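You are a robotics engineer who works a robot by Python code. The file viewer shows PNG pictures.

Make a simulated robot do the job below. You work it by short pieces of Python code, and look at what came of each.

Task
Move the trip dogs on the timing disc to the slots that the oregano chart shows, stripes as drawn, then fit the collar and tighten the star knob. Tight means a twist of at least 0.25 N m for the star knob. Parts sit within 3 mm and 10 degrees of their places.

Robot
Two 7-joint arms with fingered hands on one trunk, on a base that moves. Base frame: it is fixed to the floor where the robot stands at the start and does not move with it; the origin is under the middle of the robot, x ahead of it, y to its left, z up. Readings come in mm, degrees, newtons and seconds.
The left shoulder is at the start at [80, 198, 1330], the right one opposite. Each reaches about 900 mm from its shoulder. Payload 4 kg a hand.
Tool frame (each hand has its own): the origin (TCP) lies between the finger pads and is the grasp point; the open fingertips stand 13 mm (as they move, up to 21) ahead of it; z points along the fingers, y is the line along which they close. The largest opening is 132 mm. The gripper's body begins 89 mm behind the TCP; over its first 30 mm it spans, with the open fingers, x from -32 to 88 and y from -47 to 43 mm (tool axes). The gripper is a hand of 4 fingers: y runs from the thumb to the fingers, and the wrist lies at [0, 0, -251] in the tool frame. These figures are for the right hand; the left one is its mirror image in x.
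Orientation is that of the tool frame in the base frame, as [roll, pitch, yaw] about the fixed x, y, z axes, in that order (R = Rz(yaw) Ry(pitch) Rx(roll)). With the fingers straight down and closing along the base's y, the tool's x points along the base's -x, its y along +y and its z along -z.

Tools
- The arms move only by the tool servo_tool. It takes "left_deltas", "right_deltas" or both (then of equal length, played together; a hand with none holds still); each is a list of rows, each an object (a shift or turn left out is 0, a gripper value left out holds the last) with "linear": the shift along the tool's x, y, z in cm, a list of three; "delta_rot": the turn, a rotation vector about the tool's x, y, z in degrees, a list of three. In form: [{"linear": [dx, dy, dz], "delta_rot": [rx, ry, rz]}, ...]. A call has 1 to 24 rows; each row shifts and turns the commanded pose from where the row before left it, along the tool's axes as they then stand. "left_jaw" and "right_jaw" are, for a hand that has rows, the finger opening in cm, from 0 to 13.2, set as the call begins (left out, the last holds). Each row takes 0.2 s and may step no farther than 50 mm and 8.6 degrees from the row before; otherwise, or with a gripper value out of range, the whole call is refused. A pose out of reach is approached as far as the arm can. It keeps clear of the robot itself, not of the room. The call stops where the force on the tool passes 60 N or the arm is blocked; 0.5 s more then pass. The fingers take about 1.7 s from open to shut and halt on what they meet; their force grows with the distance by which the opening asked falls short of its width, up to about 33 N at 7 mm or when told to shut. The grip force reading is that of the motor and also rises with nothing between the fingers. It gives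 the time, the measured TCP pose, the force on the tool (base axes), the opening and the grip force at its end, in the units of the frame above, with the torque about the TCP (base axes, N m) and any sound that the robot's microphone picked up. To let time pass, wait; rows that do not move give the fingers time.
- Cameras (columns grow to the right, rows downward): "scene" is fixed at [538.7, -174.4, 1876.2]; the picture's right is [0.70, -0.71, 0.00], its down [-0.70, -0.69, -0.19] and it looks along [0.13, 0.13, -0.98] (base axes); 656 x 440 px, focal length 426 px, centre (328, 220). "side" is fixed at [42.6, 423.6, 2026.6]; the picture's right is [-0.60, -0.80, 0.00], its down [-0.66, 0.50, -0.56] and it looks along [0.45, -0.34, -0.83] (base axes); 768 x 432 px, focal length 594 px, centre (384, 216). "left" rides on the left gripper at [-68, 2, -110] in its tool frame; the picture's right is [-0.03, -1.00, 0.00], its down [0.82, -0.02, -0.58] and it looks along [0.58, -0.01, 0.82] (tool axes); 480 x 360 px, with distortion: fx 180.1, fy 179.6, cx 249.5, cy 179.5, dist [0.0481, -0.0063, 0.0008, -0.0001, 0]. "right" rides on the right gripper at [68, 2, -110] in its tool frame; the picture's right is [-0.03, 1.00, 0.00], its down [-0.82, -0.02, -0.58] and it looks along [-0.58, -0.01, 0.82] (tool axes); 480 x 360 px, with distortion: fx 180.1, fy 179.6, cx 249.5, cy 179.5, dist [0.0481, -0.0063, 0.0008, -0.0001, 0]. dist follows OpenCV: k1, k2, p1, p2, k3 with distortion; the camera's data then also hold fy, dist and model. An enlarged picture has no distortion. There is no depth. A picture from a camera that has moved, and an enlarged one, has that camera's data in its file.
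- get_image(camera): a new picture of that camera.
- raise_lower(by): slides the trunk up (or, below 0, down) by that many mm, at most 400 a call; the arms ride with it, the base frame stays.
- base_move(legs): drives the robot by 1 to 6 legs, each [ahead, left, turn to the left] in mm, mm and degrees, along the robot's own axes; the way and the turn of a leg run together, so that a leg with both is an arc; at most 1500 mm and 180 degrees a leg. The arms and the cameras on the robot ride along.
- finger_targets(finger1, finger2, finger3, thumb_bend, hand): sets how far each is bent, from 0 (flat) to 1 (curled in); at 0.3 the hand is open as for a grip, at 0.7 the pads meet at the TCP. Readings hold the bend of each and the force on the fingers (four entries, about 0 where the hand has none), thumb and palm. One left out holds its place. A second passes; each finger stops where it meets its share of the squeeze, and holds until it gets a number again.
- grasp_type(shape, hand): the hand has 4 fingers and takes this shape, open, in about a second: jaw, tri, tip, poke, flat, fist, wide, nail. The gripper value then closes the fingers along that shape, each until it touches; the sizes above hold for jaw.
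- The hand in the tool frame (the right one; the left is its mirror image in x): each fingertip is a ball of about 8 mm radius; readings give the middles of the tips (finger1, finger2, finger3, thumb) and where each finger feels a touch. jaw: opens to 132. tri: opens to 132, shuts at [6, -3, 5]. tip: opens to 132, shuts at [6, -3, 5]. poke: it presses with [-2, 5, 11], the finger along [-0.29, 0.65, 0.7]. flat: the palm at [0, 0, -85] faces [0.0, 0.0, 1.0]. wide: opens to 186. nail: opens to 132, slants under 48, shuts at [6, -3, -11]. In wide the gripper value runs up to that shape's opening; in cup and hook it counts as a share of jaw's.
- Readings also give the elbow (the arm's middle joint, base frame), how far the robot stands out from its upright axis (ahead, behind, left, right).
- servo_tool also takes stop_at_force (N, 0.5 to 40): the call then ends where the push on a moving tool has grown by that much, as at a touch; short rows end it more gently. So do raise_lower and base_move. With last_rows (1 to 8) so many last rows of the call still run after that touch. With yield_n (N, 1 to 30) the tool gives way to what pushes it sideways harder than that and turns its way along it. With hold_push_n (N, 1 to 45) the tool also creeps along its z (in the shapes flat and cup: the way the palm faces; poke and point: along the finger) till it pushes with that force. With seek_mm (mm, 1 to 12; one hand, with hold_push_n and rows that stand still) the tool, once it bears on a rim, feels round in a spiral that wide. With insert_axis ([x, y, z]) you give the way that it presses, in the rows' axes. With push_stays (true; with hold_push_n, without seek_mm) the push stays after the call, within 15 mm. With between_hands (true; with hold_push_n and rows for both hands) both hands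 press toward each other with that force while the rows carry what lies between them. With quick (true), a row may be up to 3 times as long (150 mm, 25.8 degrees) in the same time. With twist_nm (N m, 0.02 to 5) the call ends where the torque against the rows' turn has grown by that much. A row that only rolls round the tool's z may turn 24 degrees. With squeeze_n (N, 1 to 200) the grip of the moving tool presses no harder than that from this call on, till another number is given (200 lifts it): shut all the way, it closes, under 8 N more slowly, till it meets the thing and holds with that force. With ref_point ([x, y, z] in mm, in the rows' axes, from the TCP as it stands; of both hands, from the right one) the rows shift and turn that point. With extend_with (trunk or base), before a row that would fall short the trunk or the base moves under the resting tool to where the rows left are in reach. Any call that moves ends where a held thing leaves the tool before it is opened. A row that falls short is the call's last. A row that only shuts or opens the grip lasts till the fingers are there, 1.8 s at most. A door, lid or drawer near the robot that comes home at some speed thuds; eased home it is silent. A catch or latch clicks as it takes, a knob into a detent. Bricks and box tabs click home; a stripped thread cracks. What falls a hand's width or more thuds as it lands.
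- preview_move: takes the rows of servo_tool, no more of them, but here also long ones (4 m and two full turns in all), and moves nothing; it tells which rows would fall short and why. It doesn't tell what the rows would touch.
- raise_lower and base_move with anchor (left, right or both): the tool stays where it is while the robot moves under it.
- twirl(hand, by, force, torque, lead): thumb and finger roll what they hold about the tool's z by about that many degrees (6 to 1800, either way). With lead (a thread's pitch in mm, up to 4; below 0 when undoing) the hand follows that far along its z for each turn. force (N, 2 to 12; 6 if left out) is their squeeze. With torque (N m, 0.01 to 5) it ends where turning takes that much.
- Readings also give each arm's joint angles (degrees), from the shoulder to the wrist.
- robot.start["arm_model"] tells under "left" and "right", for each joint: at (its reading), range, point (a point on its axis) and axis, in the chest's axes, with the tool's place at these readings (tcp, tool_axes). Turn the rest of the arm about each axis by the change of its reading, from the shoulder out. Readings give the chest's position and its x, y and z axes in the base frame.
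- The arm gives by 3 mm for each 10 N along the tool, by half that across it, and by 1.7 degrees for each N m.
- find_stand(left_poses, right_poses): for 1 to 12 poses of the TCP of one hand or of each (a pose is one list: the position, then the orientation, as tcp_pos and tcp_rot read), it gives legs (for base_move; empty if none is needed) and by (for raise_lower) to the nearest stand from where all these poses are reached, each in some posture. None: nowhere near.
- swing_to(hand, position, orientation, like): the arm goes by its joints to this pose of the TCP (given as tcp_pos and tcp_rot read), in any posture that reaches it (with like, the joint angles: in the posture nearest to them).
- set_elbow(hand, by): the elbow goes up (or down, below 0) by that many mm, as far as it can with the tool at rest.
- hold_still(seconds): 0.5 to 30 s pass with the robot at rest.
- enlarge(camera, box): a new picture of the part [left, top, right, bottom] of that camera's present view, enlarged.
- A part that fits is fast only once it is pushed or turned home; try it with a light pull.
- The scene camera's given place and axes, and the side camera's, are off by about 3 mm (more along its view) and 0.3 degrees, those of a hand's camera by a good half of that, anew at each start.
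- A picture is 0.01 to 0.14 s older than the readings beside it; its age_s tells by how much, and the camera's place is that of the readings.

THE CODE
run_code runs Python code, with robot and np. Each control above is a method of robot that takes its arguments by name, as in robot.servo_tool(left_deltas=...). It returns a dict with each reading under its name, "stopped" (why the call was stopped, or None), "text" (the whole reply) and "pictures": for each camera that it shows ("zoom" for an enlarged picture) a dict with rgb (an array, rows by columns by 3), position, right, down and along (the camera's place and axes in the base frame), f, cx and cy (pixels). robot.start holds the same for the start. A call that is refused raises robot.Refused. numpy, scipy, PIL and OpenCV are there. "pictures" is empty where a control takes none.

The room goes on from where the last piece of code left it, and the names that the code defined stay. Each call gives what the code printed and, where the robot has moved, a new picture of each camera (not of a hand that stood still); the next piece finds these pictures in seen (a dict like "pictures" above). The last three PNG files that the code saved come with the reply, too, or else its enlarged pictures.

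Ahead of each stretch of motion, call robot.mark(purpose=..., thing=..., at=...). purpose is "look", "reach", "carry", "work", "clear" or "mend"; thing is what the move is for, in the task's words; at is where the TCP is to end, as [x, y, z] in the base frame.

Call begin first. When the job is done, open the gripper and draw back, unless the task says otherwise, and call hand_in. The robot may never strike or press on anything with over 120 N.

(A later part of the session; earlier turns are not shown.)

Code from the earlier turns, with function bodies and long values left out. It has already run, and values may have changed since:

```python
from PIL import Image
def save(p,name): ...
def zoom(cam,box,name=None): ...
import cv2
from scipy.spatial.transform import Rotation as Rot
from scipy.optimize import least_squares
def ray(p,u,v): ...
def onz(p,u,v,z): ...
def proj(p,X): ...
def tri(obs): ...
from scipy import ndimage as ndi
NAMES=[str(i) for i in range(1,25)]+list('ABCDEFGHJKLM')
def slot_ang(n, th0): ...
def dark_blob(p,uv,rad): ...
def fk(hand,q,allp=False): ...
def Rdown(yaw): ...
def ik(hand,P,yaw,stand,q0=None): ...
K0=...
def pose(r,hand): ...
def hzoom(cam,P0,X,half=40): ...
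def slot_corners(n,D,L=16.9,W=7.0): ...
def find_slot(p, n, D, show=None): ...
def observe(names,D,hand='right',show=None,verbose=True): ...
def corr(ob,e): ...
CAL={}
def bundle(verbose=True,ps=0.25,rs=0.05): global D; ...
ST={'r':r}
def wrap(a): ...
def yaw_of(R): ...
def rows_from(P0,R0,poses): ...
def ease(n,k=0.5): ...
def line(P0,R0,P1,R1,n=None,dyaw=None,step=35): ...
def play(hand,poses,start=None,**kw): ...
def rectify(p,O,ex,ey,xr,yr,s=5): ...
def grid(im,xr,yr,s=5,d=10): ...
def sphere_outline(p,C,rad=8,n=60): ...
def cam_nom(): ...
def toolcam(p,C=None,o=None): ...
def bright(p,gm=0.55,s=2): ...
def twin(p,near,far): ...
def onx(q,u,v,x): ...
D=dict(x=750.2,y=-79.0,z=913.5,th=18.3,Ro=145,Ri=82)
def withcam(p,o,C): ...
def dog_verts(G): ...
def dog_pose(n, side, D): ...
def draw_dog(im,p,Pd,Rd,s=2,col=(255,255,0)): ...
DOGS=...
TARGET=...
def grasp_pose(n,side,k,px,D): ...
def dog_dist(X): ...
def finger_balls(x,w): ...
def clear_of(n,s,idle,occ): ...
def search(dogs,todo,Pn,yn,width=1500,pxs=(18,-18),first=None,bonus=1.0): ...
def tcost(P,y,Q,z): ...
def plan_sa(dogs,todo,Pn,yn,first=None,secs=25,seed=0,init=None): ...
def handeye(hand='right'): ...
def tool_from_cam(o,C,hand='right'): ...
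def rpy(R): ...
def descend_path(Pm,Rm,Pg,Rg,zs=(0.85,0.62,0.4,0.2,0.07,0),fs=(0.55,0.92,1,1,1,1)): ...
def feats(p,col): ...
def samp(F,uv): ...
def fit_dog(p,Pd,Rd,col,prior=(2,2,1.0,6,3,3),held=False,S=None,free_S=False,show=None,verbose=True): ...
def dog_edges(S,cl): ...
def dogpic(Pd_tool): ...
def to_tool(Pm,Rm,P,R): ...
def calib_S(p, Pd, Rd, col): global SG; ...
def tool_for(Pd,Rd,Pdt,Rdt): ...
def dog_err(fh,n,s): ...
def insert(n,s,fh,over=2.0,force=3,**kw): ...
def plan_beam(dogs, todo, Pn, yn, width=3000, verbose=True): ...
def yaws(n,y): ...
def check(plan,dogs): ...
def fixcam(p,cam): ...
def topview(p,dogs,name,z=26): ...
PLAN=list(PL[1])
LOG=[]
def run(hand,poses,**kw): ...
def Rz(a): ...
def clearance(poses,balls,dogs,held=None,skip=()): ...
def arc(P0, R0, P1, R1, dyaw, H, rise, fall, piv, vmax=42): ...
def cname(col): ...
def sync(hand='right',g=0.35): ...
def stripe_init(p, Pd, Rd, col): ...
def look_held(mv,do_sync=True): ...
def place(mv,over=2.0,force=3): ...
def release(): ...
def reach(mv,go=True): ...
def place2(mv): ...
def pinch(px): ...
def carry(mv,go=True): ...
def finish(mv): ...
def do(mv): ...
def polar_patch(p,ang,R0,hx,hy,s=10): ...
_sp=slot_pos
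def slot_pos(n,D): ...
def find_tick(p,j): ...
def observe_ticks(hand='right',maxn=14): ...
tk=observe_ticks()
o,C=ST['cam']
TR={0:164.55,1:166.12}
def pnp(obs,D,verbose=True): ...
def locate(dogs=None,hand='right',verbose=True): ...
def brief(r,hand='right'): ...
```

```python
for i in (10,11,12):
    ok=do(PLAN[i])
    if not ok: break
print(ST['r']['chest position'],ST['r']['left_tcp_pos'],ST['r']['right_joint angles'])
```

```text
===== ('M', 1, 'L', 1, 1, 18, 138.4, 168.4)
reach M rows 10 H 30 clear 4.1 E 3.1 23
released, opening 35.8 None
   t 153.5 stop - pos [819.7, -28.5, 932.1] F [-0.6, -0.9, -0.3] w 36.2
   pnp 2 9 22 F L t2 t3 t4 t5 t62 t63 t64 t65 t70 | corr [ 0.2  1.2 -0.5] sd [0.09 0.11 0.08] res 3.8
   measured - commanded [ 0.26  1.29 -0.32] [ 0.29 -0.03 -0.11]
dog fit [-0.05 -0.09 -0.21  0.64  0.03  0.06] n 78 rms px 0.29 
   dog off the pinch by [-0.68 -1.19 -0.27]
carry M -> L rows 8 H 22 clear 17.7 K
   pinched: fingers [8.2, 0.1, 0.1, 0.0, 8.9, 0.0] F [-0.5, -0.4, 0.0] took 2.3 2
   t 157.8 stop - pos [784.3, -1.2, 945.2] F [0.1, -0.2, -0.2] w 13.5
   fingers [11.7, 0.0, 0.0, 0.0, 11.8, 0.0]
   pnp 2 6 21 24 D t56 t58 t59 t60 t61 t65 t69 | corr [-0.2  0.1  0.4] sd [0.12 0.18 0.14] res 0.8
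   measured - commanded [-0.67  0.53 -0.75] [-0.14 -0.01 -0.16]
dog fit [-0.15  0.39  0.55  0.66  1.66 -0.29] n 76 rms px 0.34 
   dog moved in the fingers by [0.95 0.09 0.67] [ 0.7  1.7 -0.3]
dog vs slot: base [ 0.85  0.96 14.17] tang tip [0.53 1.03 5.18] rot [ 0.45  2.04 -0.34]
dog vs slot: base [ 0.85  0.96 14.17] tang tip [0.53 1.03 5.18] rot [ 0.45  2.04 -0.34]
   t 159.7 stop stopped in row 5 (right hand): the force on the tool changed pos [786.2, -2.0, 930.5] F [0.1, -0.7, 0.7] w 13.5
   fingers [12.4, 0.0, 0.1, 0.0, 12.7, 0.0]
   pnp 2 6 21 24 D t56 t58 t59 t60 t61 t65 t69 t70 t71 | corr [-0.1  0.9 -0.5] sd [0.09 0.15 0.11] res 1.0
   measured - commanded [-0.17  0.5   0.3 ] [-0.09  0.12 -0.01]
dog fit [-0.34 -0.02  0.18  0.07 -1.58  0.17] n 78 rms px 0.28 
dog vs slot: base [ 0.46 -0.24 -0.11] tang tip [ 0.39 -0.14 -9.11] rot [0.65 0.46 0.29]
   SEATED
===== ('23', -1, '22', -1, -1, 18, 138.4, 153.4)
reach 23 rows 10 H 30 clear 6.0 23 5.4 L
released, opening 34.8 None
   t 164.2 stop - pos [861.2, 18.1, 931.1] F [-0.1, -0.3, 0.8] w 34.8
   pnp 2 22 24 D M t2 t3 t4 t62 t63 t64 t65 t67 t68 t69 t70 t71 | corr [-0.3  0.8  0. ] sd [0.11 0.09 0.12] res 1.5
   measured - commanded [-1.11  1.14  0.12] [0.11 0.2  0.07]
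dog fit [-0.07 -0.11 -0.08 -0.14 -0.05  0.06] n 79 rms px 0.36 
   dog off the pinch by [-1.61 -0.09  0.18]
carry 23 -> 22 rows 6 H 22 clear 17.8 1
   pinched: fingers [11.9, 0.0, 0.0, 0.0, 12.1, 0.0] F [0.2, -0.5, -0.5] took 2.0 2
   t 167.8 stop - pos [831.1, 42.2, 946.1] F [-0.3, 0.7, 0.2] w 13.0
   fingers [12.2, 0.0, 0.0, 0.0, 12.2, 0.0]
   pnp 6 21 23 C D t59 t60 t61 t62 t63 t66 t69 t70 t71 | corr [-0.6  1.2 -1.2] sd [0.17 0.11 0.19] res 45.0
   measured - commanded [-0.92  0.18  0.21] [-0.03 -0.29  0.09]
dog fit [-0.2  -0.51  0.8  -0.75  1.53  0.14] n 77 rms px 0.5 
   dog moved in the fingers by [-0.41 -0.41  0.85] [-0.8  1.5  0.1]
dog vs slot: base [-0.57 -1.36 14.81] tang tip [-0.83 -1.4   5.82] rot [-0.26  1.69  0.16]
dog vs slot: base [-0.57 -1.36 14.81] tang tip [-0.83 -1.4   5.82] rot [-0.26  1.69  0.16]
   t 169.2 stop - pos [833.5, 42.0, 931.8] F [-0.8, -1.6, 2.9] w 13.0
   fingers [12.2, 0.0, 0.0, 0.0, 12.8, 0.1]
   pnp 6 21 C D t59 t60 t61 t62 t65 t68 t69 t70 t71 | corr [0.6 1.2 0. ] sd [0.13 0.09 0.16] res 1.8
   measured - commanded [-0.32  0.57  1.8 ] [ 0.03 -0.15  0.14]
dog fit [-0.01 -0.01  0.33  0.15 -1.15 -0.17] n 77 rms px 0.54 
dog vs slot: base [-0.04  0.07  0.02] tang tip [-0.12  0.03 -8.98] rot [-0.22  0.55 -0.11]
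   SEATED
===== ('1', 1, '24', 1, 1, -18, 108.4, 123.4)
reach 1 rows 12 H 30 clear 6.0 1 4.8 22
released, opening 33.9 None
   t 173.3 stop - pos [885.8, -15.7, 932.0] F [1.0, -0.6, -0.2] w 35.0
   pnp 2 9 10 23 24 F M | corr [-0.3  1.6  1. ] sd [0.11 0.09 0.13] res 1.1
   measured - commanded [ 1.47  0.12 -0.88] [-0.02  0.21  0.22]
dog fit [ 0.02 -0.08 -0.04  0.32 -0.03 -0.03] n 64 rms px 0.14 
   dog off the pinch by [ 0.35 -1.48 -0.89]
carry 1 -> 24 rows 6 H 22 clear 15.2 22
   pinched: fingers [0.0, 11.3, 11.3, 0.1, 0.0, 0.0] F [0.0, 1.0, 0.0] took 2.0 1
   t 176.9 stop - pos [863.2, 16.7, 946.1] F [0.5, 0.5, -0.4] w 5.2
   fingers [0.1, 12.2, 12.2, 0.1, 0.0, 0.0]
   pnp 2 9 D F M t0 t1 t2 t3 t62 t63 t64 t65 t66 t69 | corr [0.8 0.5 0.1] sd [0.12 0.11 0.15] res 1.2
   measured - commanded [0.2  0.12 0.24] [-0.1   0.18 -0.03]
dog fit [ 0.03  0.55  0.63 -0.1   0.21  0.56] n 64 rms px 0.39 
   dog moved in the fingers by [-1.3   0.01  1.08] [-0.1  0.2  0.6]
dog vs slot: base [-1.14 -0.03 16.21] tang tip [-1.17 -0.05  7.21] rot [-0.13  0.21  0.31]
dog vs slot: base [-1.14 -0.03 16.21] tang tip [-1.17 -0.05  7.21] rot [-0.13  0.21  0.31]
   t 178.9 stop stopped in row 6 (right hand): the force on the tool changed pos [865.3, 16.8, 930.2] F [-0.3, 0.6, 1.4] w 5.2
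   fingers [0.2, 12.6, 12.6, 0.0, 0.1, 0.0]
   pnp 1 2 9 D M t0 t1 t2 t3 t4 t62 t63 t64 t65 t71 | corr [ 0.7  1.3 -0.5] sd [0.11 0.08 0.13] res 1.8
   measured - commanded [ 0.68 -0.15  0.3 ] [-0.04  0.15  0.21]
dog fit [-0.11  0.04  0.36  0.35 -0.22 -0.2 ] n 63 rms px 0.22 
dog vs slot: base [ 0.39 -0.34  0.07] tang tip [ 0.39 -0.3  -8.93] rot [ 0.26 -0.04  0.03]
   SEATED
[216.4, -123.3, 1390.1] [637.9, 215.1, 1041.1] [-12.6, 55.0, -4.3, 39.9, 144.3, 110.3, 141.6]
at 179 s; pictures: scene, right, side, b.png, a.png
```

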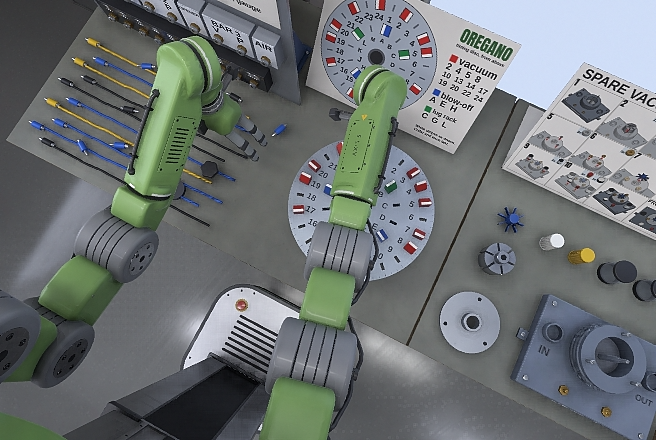

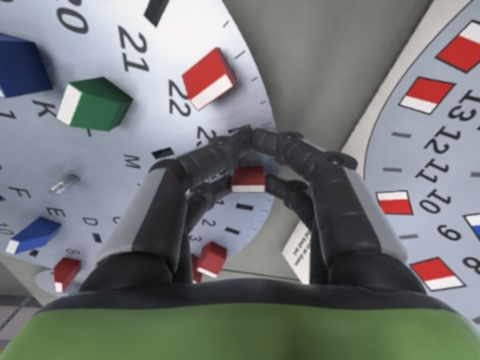

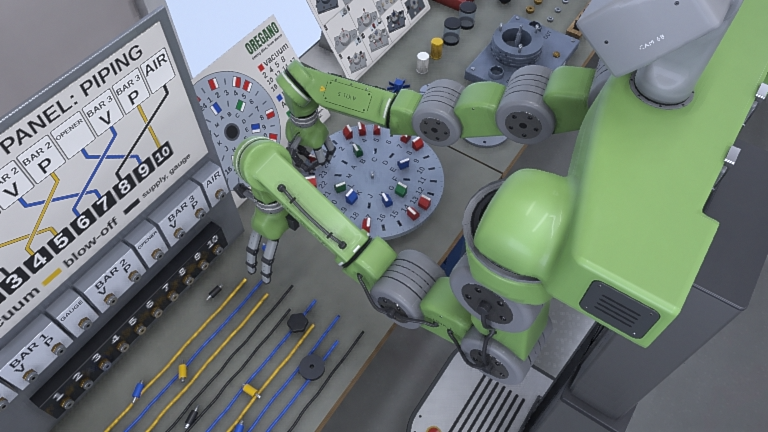

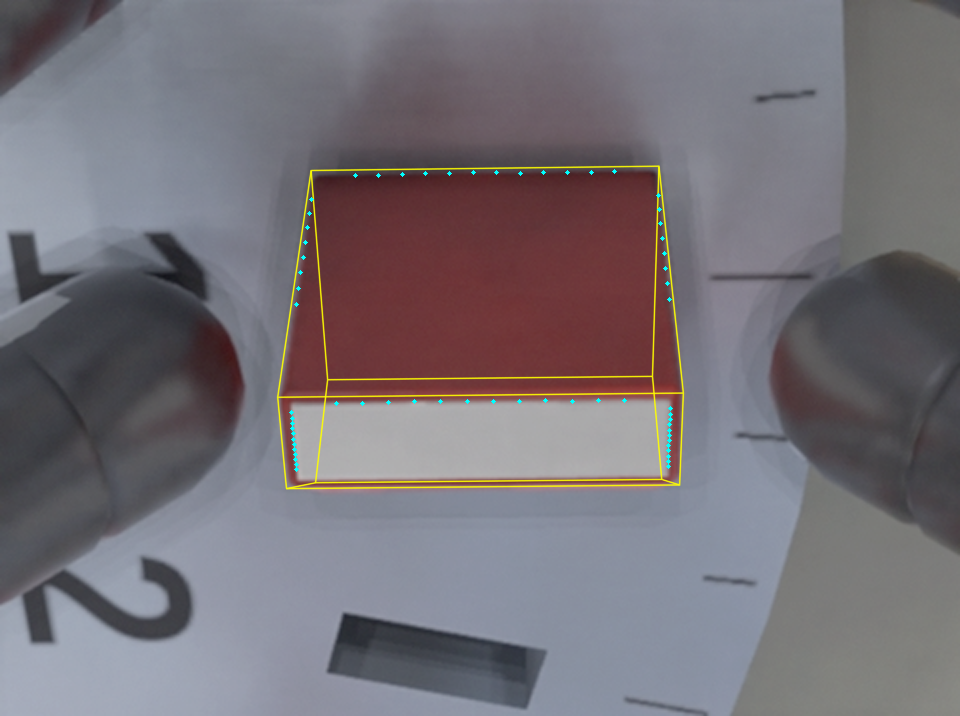

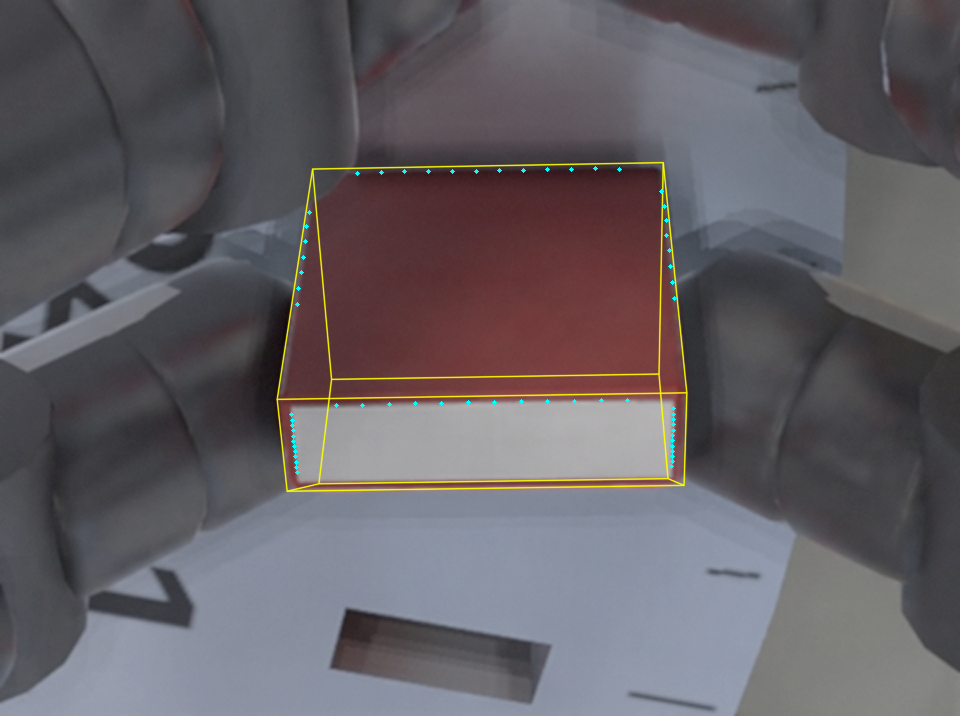

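```python
mv=PLAN[13]; print(mv)
ok=reach(mv); print(ok,ST['r']['right_joint angles'])
```

```text
('B', 1, 'C', -1, 1, -18, 78.4, 228.4)
reach B rows 12 H 30 clear 6.0 B 3.1 3
released, opening 35.7 None
   t 183.1 stop - pos [835.9, -76.5, 932.5] F [0.3, -0.2, -0.5] w 36.3
   pnp 1 6 C D J M | corr [1.1 0.6 0.2] sd [0.13 0.09 0.11] res 0.8
   measured - commanded [0.52 0.22 0.34] [ 0.07 -0.06 -0.04]
dog fit [ 0.   -0.2  -0.1   0.15  0.04 -0.04] n 64 rms px 0.24 
   dog off the pinch by [-0.33 -0.45  0.31]
True [-5.4, 32.3, 6.2, 66.8, 131.2, 132.8, 166.2]
at 183 s; pictures: scene, right, side, b.png
```

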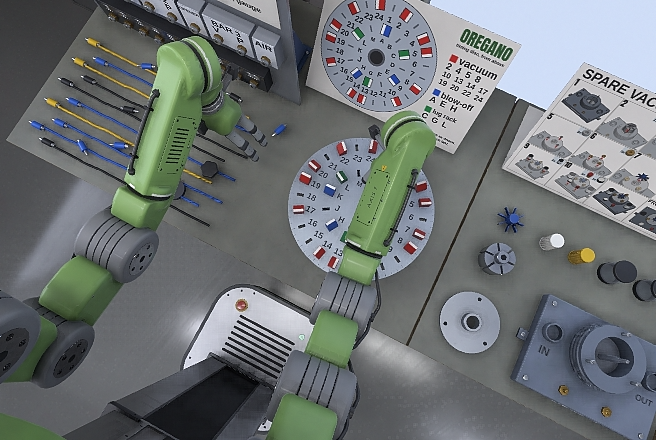

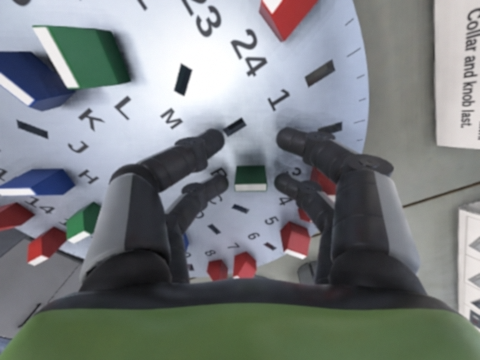

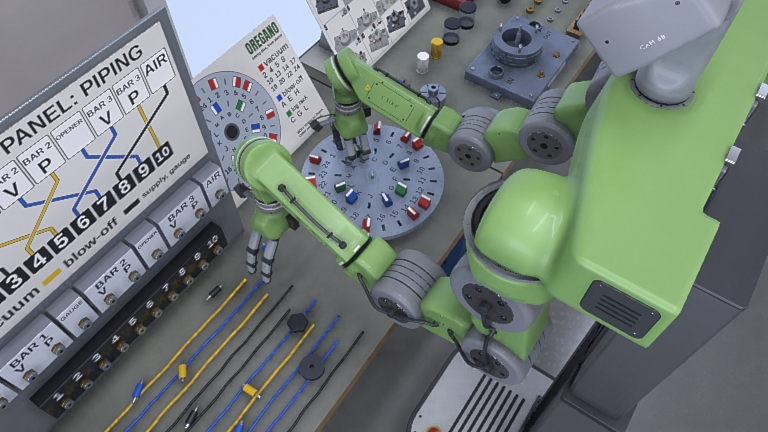

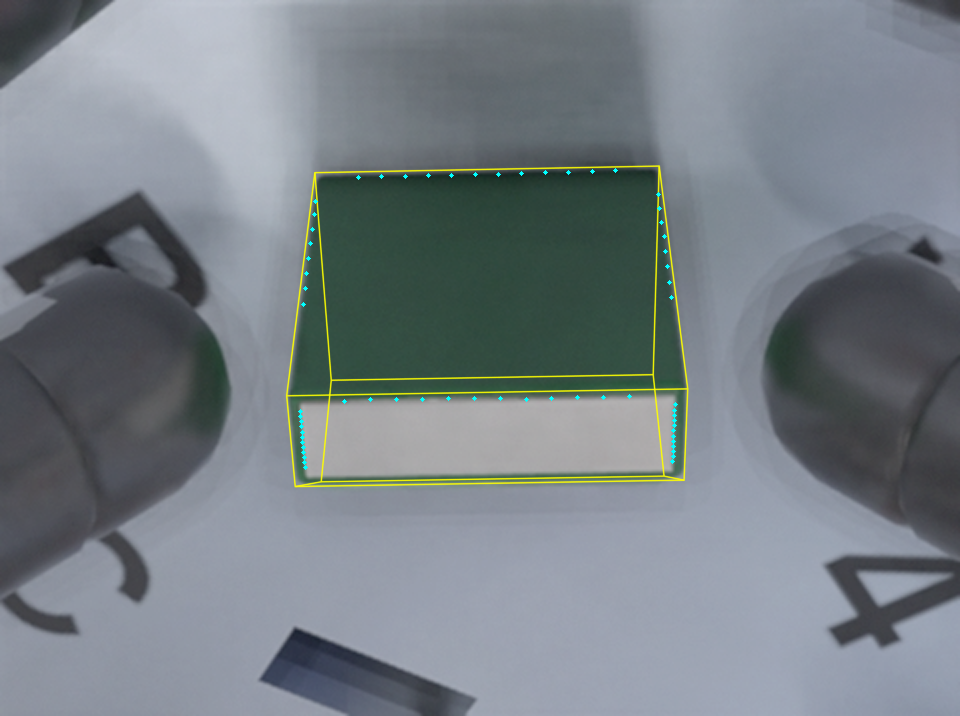

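```python
ok=finish(PLAN[13])
if ok: ok=do(PLAN[14])
```

```text
carry B -> C rows 22 H 22 clear 17.7 5
   pinched: fingers [0.0, 12.2, 12.4, 0.0, 0.1, 0.1] F [0.4, -0.8, -0.8] took 5.2 1
   t 193.3 stop - pos [800.7, -147.0, 945.4] F [0.5, 0.6, -1.0] w 6.8
   fingers [0.0, 12.3, 12.3, 0.0, 0.0, 0.0]
   pnp 1 2 6 A B F J | corr [-1.1  0.3  0.6] sd [0.14 0.12 0.11] res 0.9
   measured - commanded [-0.16 -0.87  0.21] [-0.12 -0.17 -0.16]
dog fit [-0.07  0.34  0.49 -0.06 -0.08  0.35] n 64 rms px 0.28 
   dog moved in the fingers by [-0.57 -0.32  1.01] [-0.1 -0.1  0.3]
dog vs slot: base [-1.14  0.4  14.92] tang tip [-1.17  0.37  5.93] rot [-0.16  0.18  0.22]
dog vs slot: base [-1.14  0.4  14.92] tang tip [-1.17  0.37  5.93] rot [-0.16  0.18  0.22]
   t 202.4 stop - pos [800.3, -145.1, 930.4] F [-0.4, 0.9, 1.4] w 6.8
   fingers [0.1, 12.6, 12.2, 0.1, 0.1, 0.0]
   pnp 1 2 6 A B F J | corr [ 0.1 -0.1 -0.5] sd [0.12 0.1  0.08] res 0.9
   measured - commanded [ 0.01 -0.67  1.77] [-0.08 -0.18  0.06]
dog fit [ 0.01 -0.04  0.26  0.52 -0.07 -0.27] n 63 rms px 0.3 
dog vs slot: base [-0.04  0.1  -0.1 ] tang tip [-0.06  0.15 -9.1 ] rot [ 0.32  0.12 -0.07]
   SEATED
===== ('7', -1, '10', -1, 1, 18, 198.4, 153.4)
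reach 7 rows 10 H 30 clear 6.0 7 3.7 5
released, opening 34.4 None
   t 214.2 stop - pos [813.6, -211.7, 930.2] F [-1.0, -0.2, -0.1] w 34.8
   pnp 6 23 M t10 t13 t14 t15 t16 t17 t19 t20 t21 t22 | corr [ 0.1 -0.3  0.1] sd [0.16 0.09 0.16] res 1.3
   measured - commanded [-0.87 -0.57 -1.42] [ 0.22 -0.09  0.2 ]
dog fit [-0.07 -0.   -0.03  0.6  -0.02 -0.07] n 78 rms px 0.18 
   dog off the pinch by [-0.99  0.32 -1.46]
carry 7 -> 10 rows 11 H 44 clear 8.9 8
   pinched: fingers [12.1, 0.0, 0.0, 0.0, 11.9, 0.0] F [-0.2, -0.6, -0.8] took 2.0 2
   t 218.9 stop - pos [701.6, -216.2, 945.0] F [0.7, 0.0, -0.7] w 13.5
   fingers [12.3, 0.0, 0.1, 0.0, 12.3, 0.0]
   pnp 2 9 11 B F t18 t22 t24 t25 t28 t29 t30 t31 | corr [ 0.   0.3 -0.1] sd [0.11 0.15 0.13] res 1.3
   measured - commanded [-0.14  0.12 -1.01] [ 0.03 -0.21 -0.15]
dog fit [ 0.28  0.22  0.03  0.57 -1.95  0.47] n 79 rms px 0.5 
   dog moved in the fingers by [-0.73  0.15  0.08] [ 0.6 -2.   0.5]
dog vs slot: base [-0.14  0.46 14.48] tang tip [0.16 0.55 5.48] rot [ 0.55 -1.9   0.11]
dog vs slot: base [-0.14  0.46 14.48] tang tip [0.16 0.55 5.48] rot [ 0.55 -1.9   0.11]
   t 220.7 stop stopped in row 5 (right hand): the force on the tool changed pos [701.5, -216.1, 930.9] F [0.2, -0.3, -1.3] w 13.4
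   fingers [13.3, 0.1, 0.0, 0.0, 13.6, 0.0]
   pnp 2 11 B F t17 t18 t22 t25 t28 t29 t30 t31 | corr [0.1 0.7 0.9] sd [0.08 0.11 0.11] res 1.2
   measured - commanded [-0.85  0.51  0.3 ] [ 0.07 -0.12  0.03]
dog fit [ 0.23  0.01  0.28 -0.39  0.92 -0.04] n 79 rms px 0.62 
dog vs slot: base [-0.21  0.74  0.3 ] tang tip [-0.05  0.77 -8.7 ] rot [ 0.23 -1.    0.12]
   SEATED
at 221 s; pictures: scene, right, side, b.png, a.png
```

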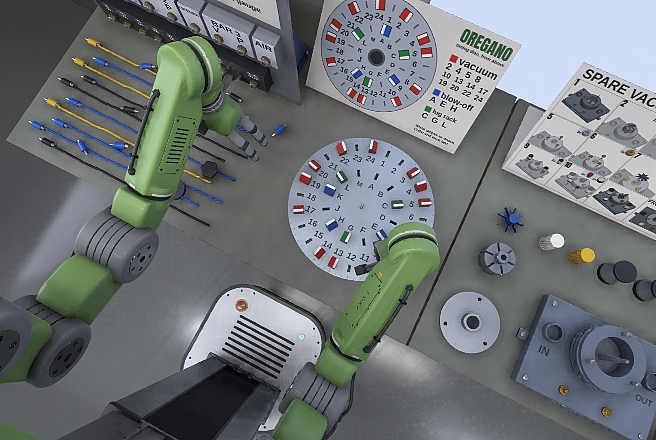

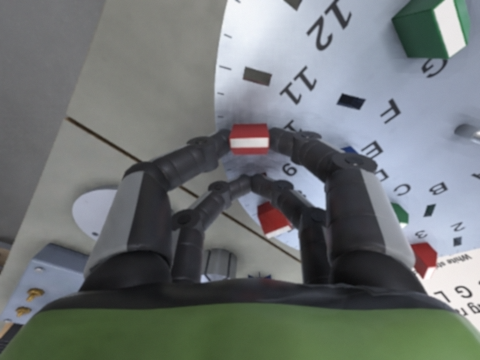

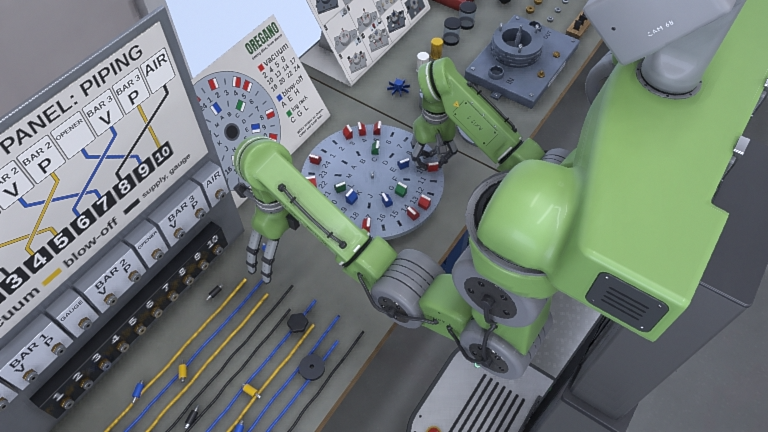

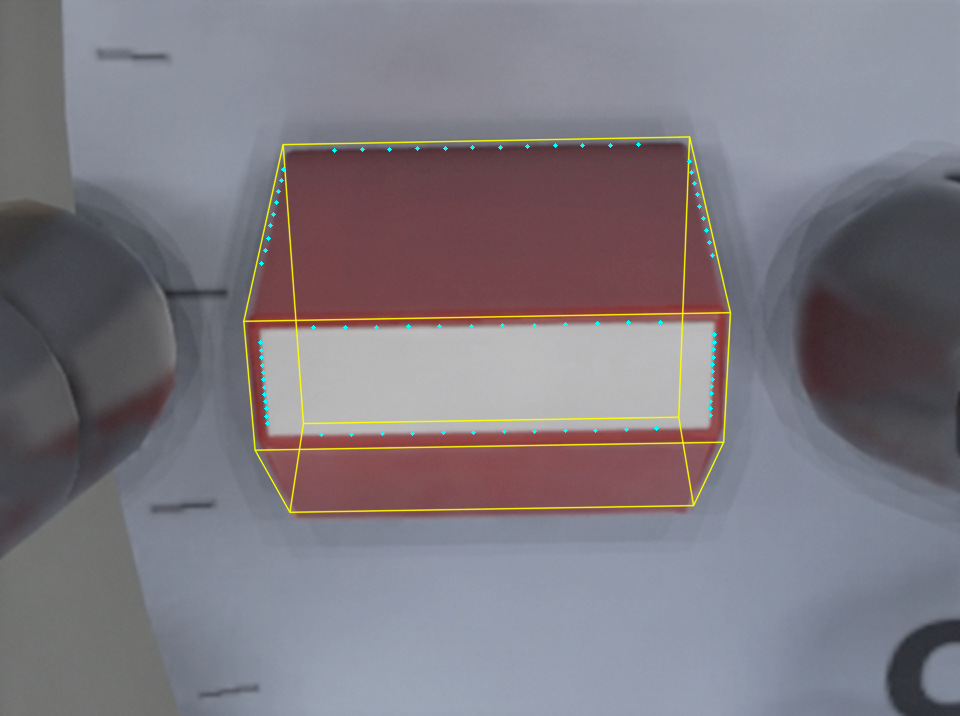

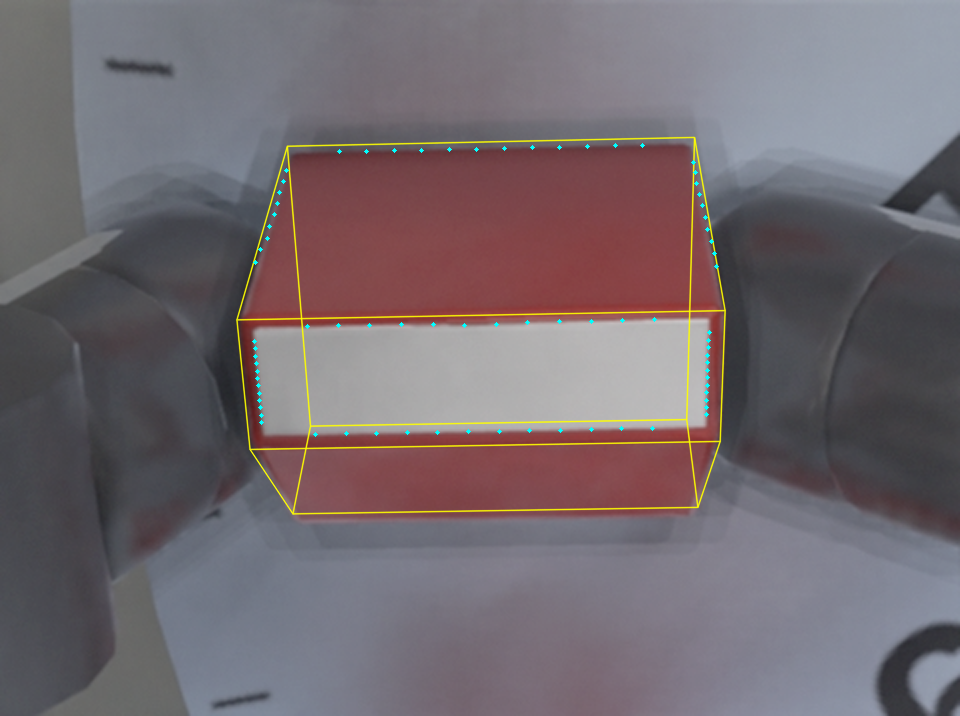

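```python
for i in (15,16):
    ok=do(PLAN[i])
    if not ok: break
print(DOGS==TARGET,ST['r']['chest position'],ST['r']['left_tcp_pos'],ST['r']['left_joint angles'])
```

```text
===== ('K', -1, 'A', 1, -1, -18, 198.4, 288.4)
reach K rows 12 H 30 clear 4.1 10 2.7 19
released, opening 33.6 None
   t 224.9 stop - pos [711.3, -6.4, 930.4] F [-0.3, -0.8, -0.5] w 35.1
   pnp 21 23 D F J M | corr [-0.5  0.5  0.3] sd [0.1  0.12 0.13] res 0.7
   measured - commanded [ 0.09  0.17 -0.58] [-0.11  0.01 -0.09]
dog fit [ 0.   -0.03  0.08  0.21  0.12  0.09] n 78 rms px 0.22 
   dog off the pinch by [ 0.14 -0.09 -0.59]
carry K -> A rows 16 H 44 clear 8.9 L
   pinched: fingers [0.1, 12.0, 12.0, 0.0, 0.0, 0.0] F [-0.1, 0.5, 0.3] took 2.5 2
   t 231.0 stop - pos [835.9, -67.9, 943.7] F [0.5, -0.2, 0.4] w 3.1
   fingers [0.0, 12.1, 12.0, 0.1, 0.1, 0.0]
   pnp 2 15 16 21 23 B D F | corr [ 1.1 -0.2  0.5] sd [0.1  0.12 0.09] res 156.9
   measured - commanded [ 1.81 -1.13 -0.91] [ 0.15 -0.07 -0.02]
dog fit [ 0.15 -0.39  0.39  0.2  -1.13 -0.1 ] n 73 rms px 0.29 
   dog moved in the fingers by [-0.72  0.19  0.88] [ 0.2 -1.1 -0.1]
dog vs slot: base [ 0.95 -1.35 14.6 ] tang tip [ 1.13 -1.29  5.6 ] rot [ 0.37 -1.15 -0.03]
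dog vs slot: base [ 0.95 -1.35 14.6 ] tang tip [ 1.13 -1.29  5.6 ] rot [ 0.37 -1.15 -0.03]
   t 232.9 stop stopped in row 5 (right hand): the force on the tool changed pos [835.5, -68.9, 930.6] F [0.3, 0.3, 0.3] w 3.1
   fingers [0.0, 12.5, 12.3, 0.1, 0.0, 0.0]
   pnp 2 15 16 21 23 D M | corr [-0.6 -0.9  0.2] sd [0.08 0.1  0.08] res 0.7
   measured - commanded [ 1.16 -0.98  0.3 ] [ 0.16 -0.04 -0.09]
dog fit [ 0.07  0.01  0.14 -0.46  0.58 -0.01] n 72 rms px 0.26 
dog vs slot: base [-0.29 -0.36  0.19] tang tip [-0.2  -0.37 -8.81] rot [-0.05 -0.56 -0.08]
   SEATED
===== ('3', -1, '2', -1, 1, 18, 258.4, 273.4)
reach 3 rows 10 H 30 clear 6.0 3 5.1 A
released, opening 34.9 None
   t 236.4 stop - pos [896.8, -89.9, 931.8] F [-0.6, -0.2, 0.1] w 34.5
   pnp 1 2 K t0 t1 t2 t3 t4 t5 t7 t8 t9 t10 t70 t71 | corr [-0.5 -0.5 -0.9] sd [0.1  0.16 0.19] res 2.3
   measured - commanded [ 0.31 -1.29 -0.89] [ 0.11  0.13 -0.01]
dog fit [-0.09  0.07  0.07  0.59  0.15 -0.16] n 78 rms px 0.29 
   dog off the pinch by [-1.2   0.55 -0.91]
carry 3 -> 2 rows 6 H 22 clear 18.9 4
   pinched: fingers [10.4, 0.0, 0.0, 0.0, 10.3, 0.0] F [-0.6, -0.1, -0.4] took 2.0 2
   t 240.1 stop - pos [897.3, -53.6, 945.3] F [-0.1, 0.0, -0.5] w 12.9
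   fingers [11.9, 0.1, 0.0, 0.1, 12.0, 0.0]
   pnp 1 3 18 B K t0 t1 t4 t5 t6 t7 t70 | corr [-0.4 -0.9 -0.7] sd [0.11 0.17 0.13] res 1.0
   measured - commanded [ 0.79 -0.95 -0.45] [ 0.11 -0.01 -0.27]
dog fit [-0.01  0.72  1.27  0.78 -0.52 -0.31] n 77 rms px 0.6 
   dog moved in the fingers by [0.29 0.53 1.35] [ 0.8 -0.5 -0.3]
dog vs slot: base [-0.27  1.71 15.75] tang tip [-0.21  1.82  6.76] rot [ 0.75 -0.37 -0.58]
dog vs slot: base [-0.27  1.71 15.75] tang tip [-0.21  1.82  6.76] rot [ 0.75 -0.37 -0.58]
   t 241.9 stop stopped in row 5 (right hand): the force on the tool changed pos [895.9, -52.1, 929.5] F [-0.8, -0.8, 0.9] w 12.8
   fingers [12.6, 0.1, 0.0, 0.0, 12.2, 0.0]
   pnp 3 18 B K t1 t4 t5 t6 t7 t65 t70 | corr [ 0.1 -0.5  1.3] sd [0.09 0.12 0.11] res 1.3
   measured - commanded [ 0.57 -0.31  0.3 ] [-0.08  0.09 -0.3 ]
dog fit [ 0.17  0.14  0.17 -0.19  0.2   0.04] n 78 rms px 0.63 
dog vs slot: base [ 0.06 -0.24  0.25] tang tip [ 0.1  -0.13 -8.75] rot [ 0.73 -0.27 -0.02]
   SEATED
True [218.0, -125.0, 1395.8] [637.5, 214.0, 1041.6] [-0.9, -8.6, 70.8, 55.7, 106.7, 162.9, -162.4]
at 242 s; pictures: scene, right, side, b.png, a.png
```

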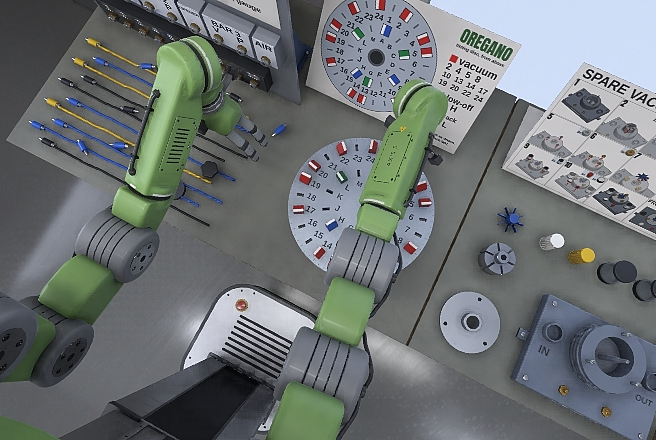

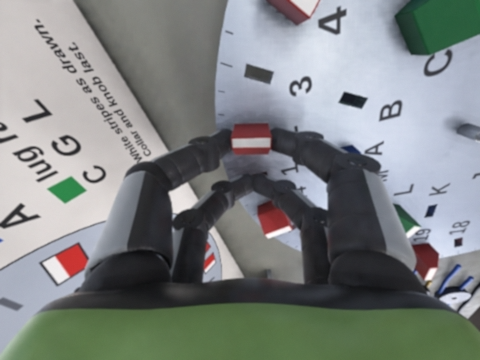

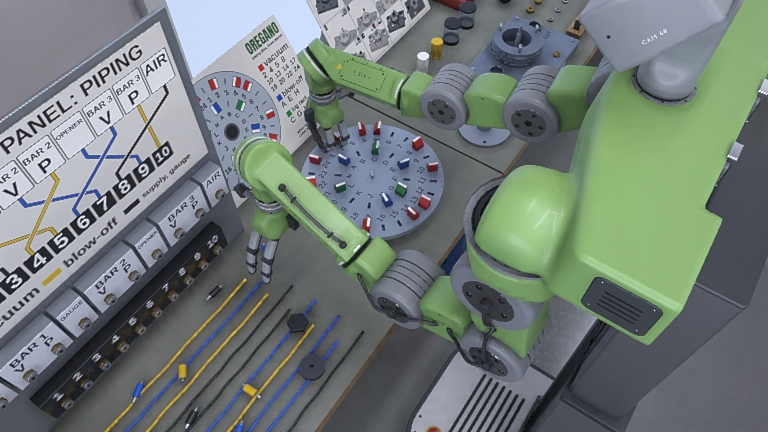

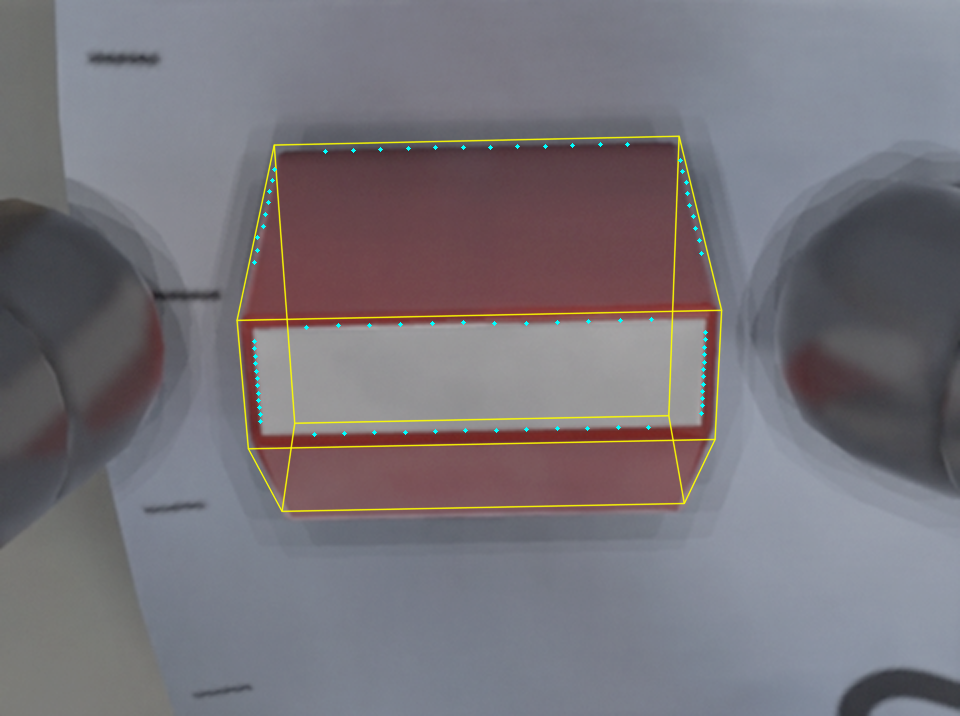

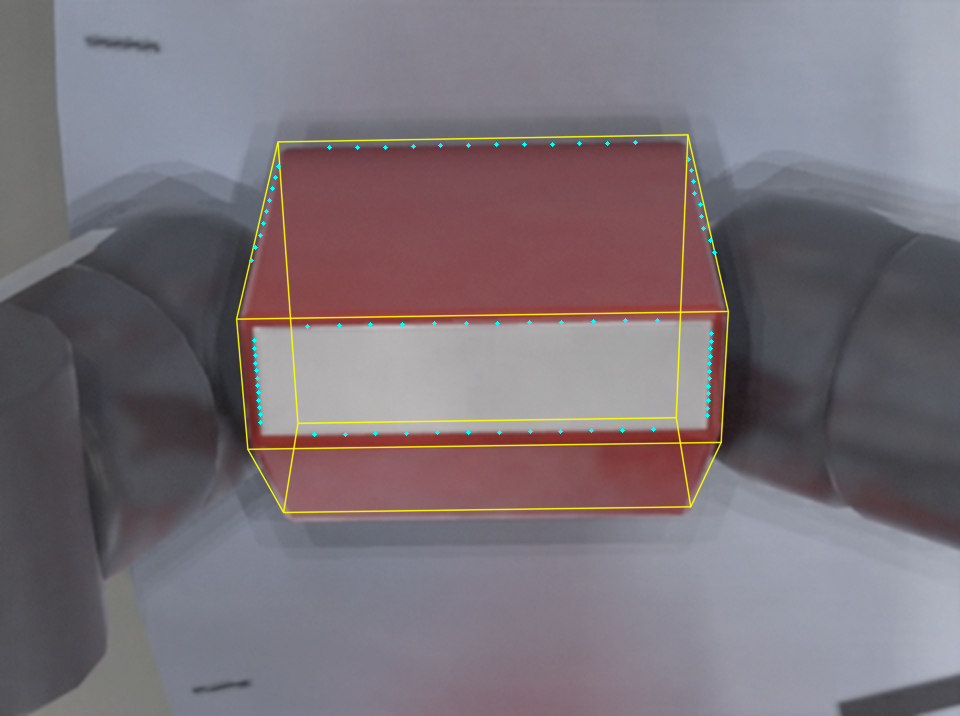

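```python
CNL=np.array([[-0.0244,-0.9997,0.0],[0,0,0],[0.5772,-0.0140,0.8165]]); CNL[2]/=np.linalg.norm(CNL[2]); CNL[0]-=CNL[2]*(CNL[0]@CNL[2]); CNL[0]/=np.linalg.norm(CNL[0]); CNL[1]=np.cross(CNL[2],CNL[0]); print(CNL.round(4))
E=np.array([l[2]-l[0] for l in LOG]); print('right: measured-commanded in tool frame',np.mean([l[3].T@(l[2]-l[0]) for l in LOG],0).round(2))
# left fingertips against the nominal camera
pl=zoom('left',[110,110,390,210]); q=toolcam(pl,CNL,np.array([-68,2,-110.])); im=bright(pl,0.55,3)
for tp in ([18,74,5],[-18,74,5],[18,-74,5],[-18,-74,5]):
    for u,v in sphere_outline(q,np.array(tp,float)): cv2.circle(im,(int(u*3+1),int(v*3+1)),1,(255,255,0),-1)
Image.fromarray(im[200:800]).save('a.png')
Pl,Rl=locate(hand='left'); print(Pl.round(1),rpy(Rl),ST['r']['left_tcp_pos']); camL=ST['cam']
Image.fromarray(np.hstack([bright(K0['left_collar'],0.7,1),bright(K0['l_collar2'],0.7,1),bright(K0['left_knob'],0.6,1)])).save('b.png')
K0['side2']=zoom('side',[270,305,350,385]); K0['scene2']=zoom('scene',[160,150,240,210])
Image.fromarray(np.hstack([bright(K0['side2'],0.6,1),bright(K0['scene2'],0.6,1)[:432]])).save('c.png')
```

```text
[[-0.0243 -0.9997  0.0001]
 [ 0.8162 -0.0199 -0.5774]
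 [ 0.5772 -0.014   0.8165]]
right: measured-commanded in tool frame [ 0.56  0.   -0.07]
   pnp 12 21 J K | corr [ 0.7 -0.2  1.8] sd [0.56 0.43 0.7 ] res 0.5
[ 640.1  214.8 1042.7] [ 179.98   -0.23 -161.91] [637.5, 214.0, 1041.6]
at 242 s; pictures: a.png, b.png, c.png
```

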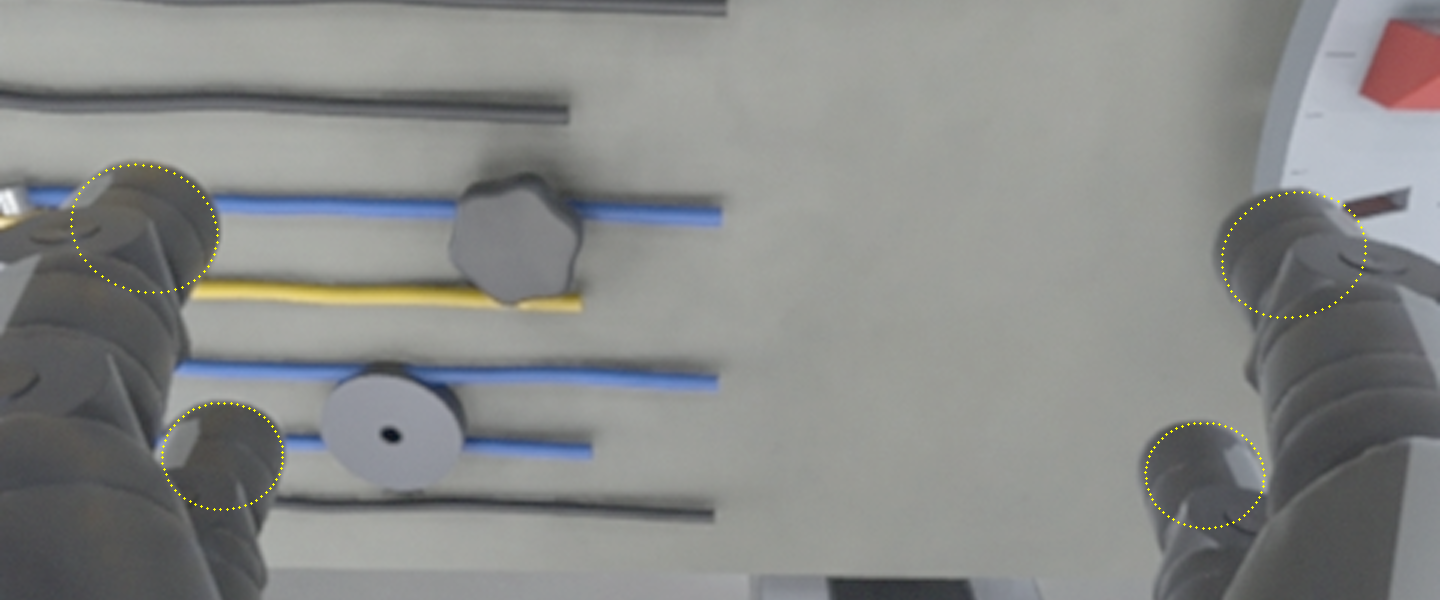

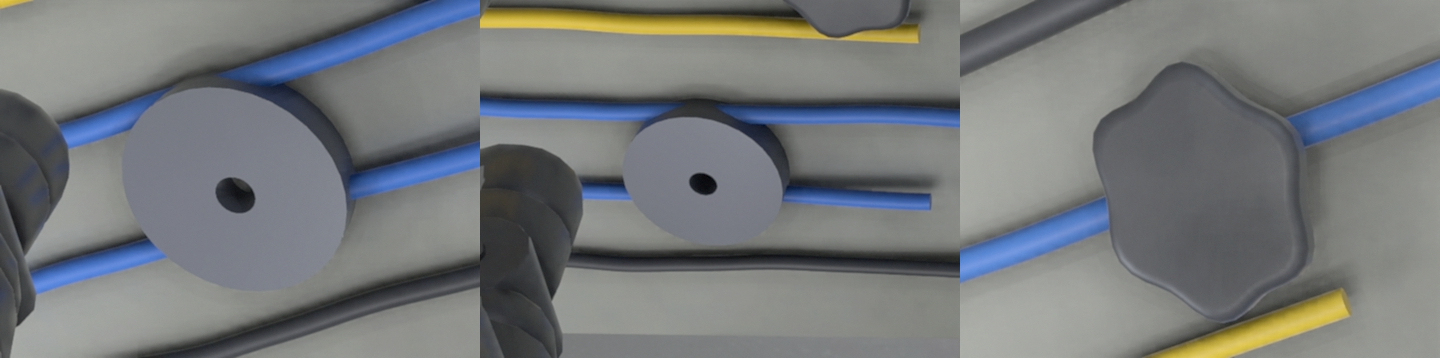

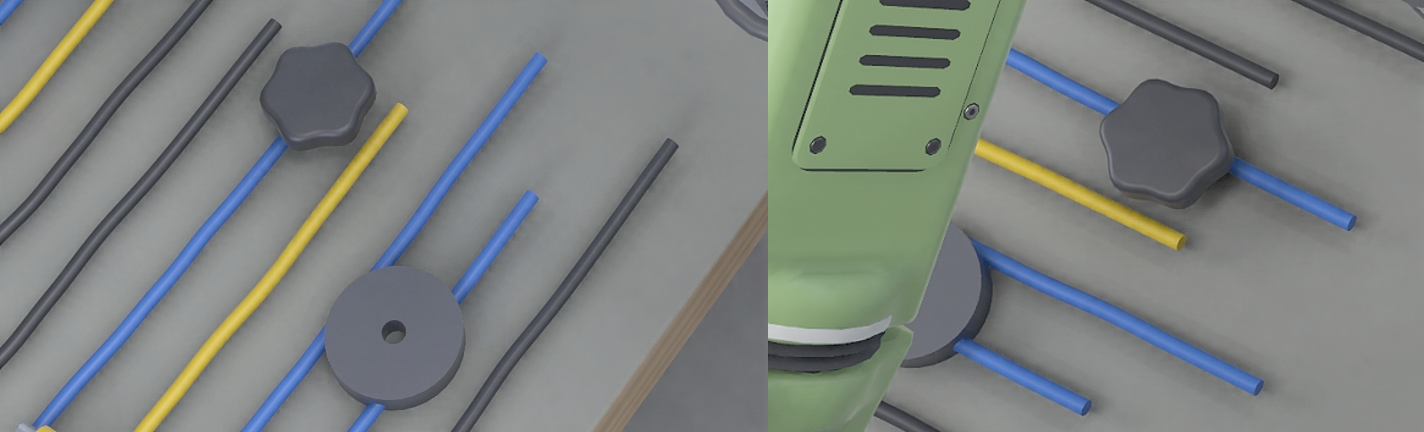

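```python
sd2=fixcam(K0['side2'],'side'); sc2=fixcam(K0['scene2'],'scene')
lc1=K0['left_collar']; lc2=K0['l_collar2']; lk1=K0['left_knob']; rk=K0['r_knob']
X,e=tri([(lc1,235.5,195),(lc2,703.5-480,184),(sd2,394,332)]); print('collar top',X.round(1),np.round(e,1)); COL=X
for p,pts in ((lc1,[(122,165),(205,87),(347,212),(262,290)]),(sd2,[(325,335),(463,332),(394,266)])):
    print([round(float(np.linalg.norm(onz(p,u,v,X[2])-X)),1) for u,v in pts])
print('hole',[round(float(np.linalg.norm(onz(lc1,u,v,X[2])-X)),1) for u,v in [(215.5,192),(255.5,198),(233,177),(238,213)]])
# lower rim of the collar
for z in (846,848,850,852,854): print(z,[round(float(np.linalg.norm((onz(p,u,v,z)-X)[:2])),1) for p,u,v in ((lc1,300,95),(lc1,330,125),(sd2,394,409))])
X,e=tri([(lk1,1197-960,193),(sd2,317,90),(sc2,1164-768,135),(rk,252,192)]); print('knob top',X.round(1),np.round(e,1)); KN=X
for p,pts in ((sd2,[(339,43),(375,84),(357,130),(296,138),(260,98),(281,52)]),(lk1,[(220,62),(133,135),(155,260),(265,320),(345,265),(338,130)])):
    Y=[onz(p,u,v,X[2]-2)-X for u,v in pts]; print([(round(float(np.hypot(*y[:2])),1),round(float(np.degrees(np.arctan2(y[1],y[0]))))) for y in Y])
print('hose ends',tri([(sd2,401,107),(sc2,1182-768,242),(rk,262,31)]),tri([(sd2,540,58),(sc2,1259-768,387)]))
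rs=K0['r_stud']; ctr=np.array([D['x'],D['y'],D['z']])
for nm,uv in (('top',(110,227)),('thread end',(183,197)),('foot',(277,158))):
    d=ray(rs,*uv); o=rs['position']; t=((ctr-o)[:2]@d[:2])/(d[:2]@d[:2]); print('stud',nm,(o+t*d-ctr).round(2))
im=bright(rs,0.8,2)
for z,rad in ((0,4),(12,4),(20,3)):
    for u,v in proj(rs,ctr+np.array([[rad*np.cos(t),rad*np.sin(t),z] for t in np.linspace(0,6.28,40)])): cv2.circle(im,(int(u*2),int(v*2)),1,(255,255,0),-1)
im2=bright(rk,0.6,2)
for z,rad in ((0,22),(-12,22),(-24,10),(-28,10)):
    for u,v in proj(rk,KN+np.array([[rad*np.cos(t),rad*np.sin(t),z] for t in np.linspace(0,6.28,60)])): cv2.circle(im2,(int(u*2),int(v*2)),1,(255,255,0),-1)
Image.fromarray(np.hstack([im[:,:760],im2[:,100:860]])).save('a.png')
```

```text
collar top [469.  284.4 860.8] [0.1 0.1 0. ]
[25.9, 25.9, 25.8, 25.5]
[25.8, 25.9, 25.9]
hole [4.7, 4.5, 4.6, 4.6]
846 [23.9, 23.6, 24.4]
848 [24.8, 24.5, 25.1]
850 [25.8, 25.4, 25.7]
852 [26.7, 26.3, 26.4]
854 [27.7, 27.2, 27.1]
knob top [564.8 256.7 872. ] [0.5 0.7 1.  0.8]
[(21.8, -57), (23.0, -119), (23.5, -170), (20.3, 125), (21.7, 60), (22.5, 5)]
[(21.1, 2), (21.7, 65), (23.4, 121), (22.8, -177), (22.8, -122), (23.2, -61)]
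hose ends (array([545.19550103, 231.43227625, 856.57718884]), [np.float64(0.23712242298583425), np.float64(0.34879687570993073), np.float64(0.2460471104622201)]) (array([529.9796601 , 176.00244104, 855.27524203]), [np.float64(0.053878001274002295), np.float64(0.05387800127411939)])
stud top [-0.03 -0.06 19.61]
stud thread end [ 0.05  0.12 11.46]
stud foot [ 0.15  0.35 -0.52]
at 242 s; pictures: a.png
```

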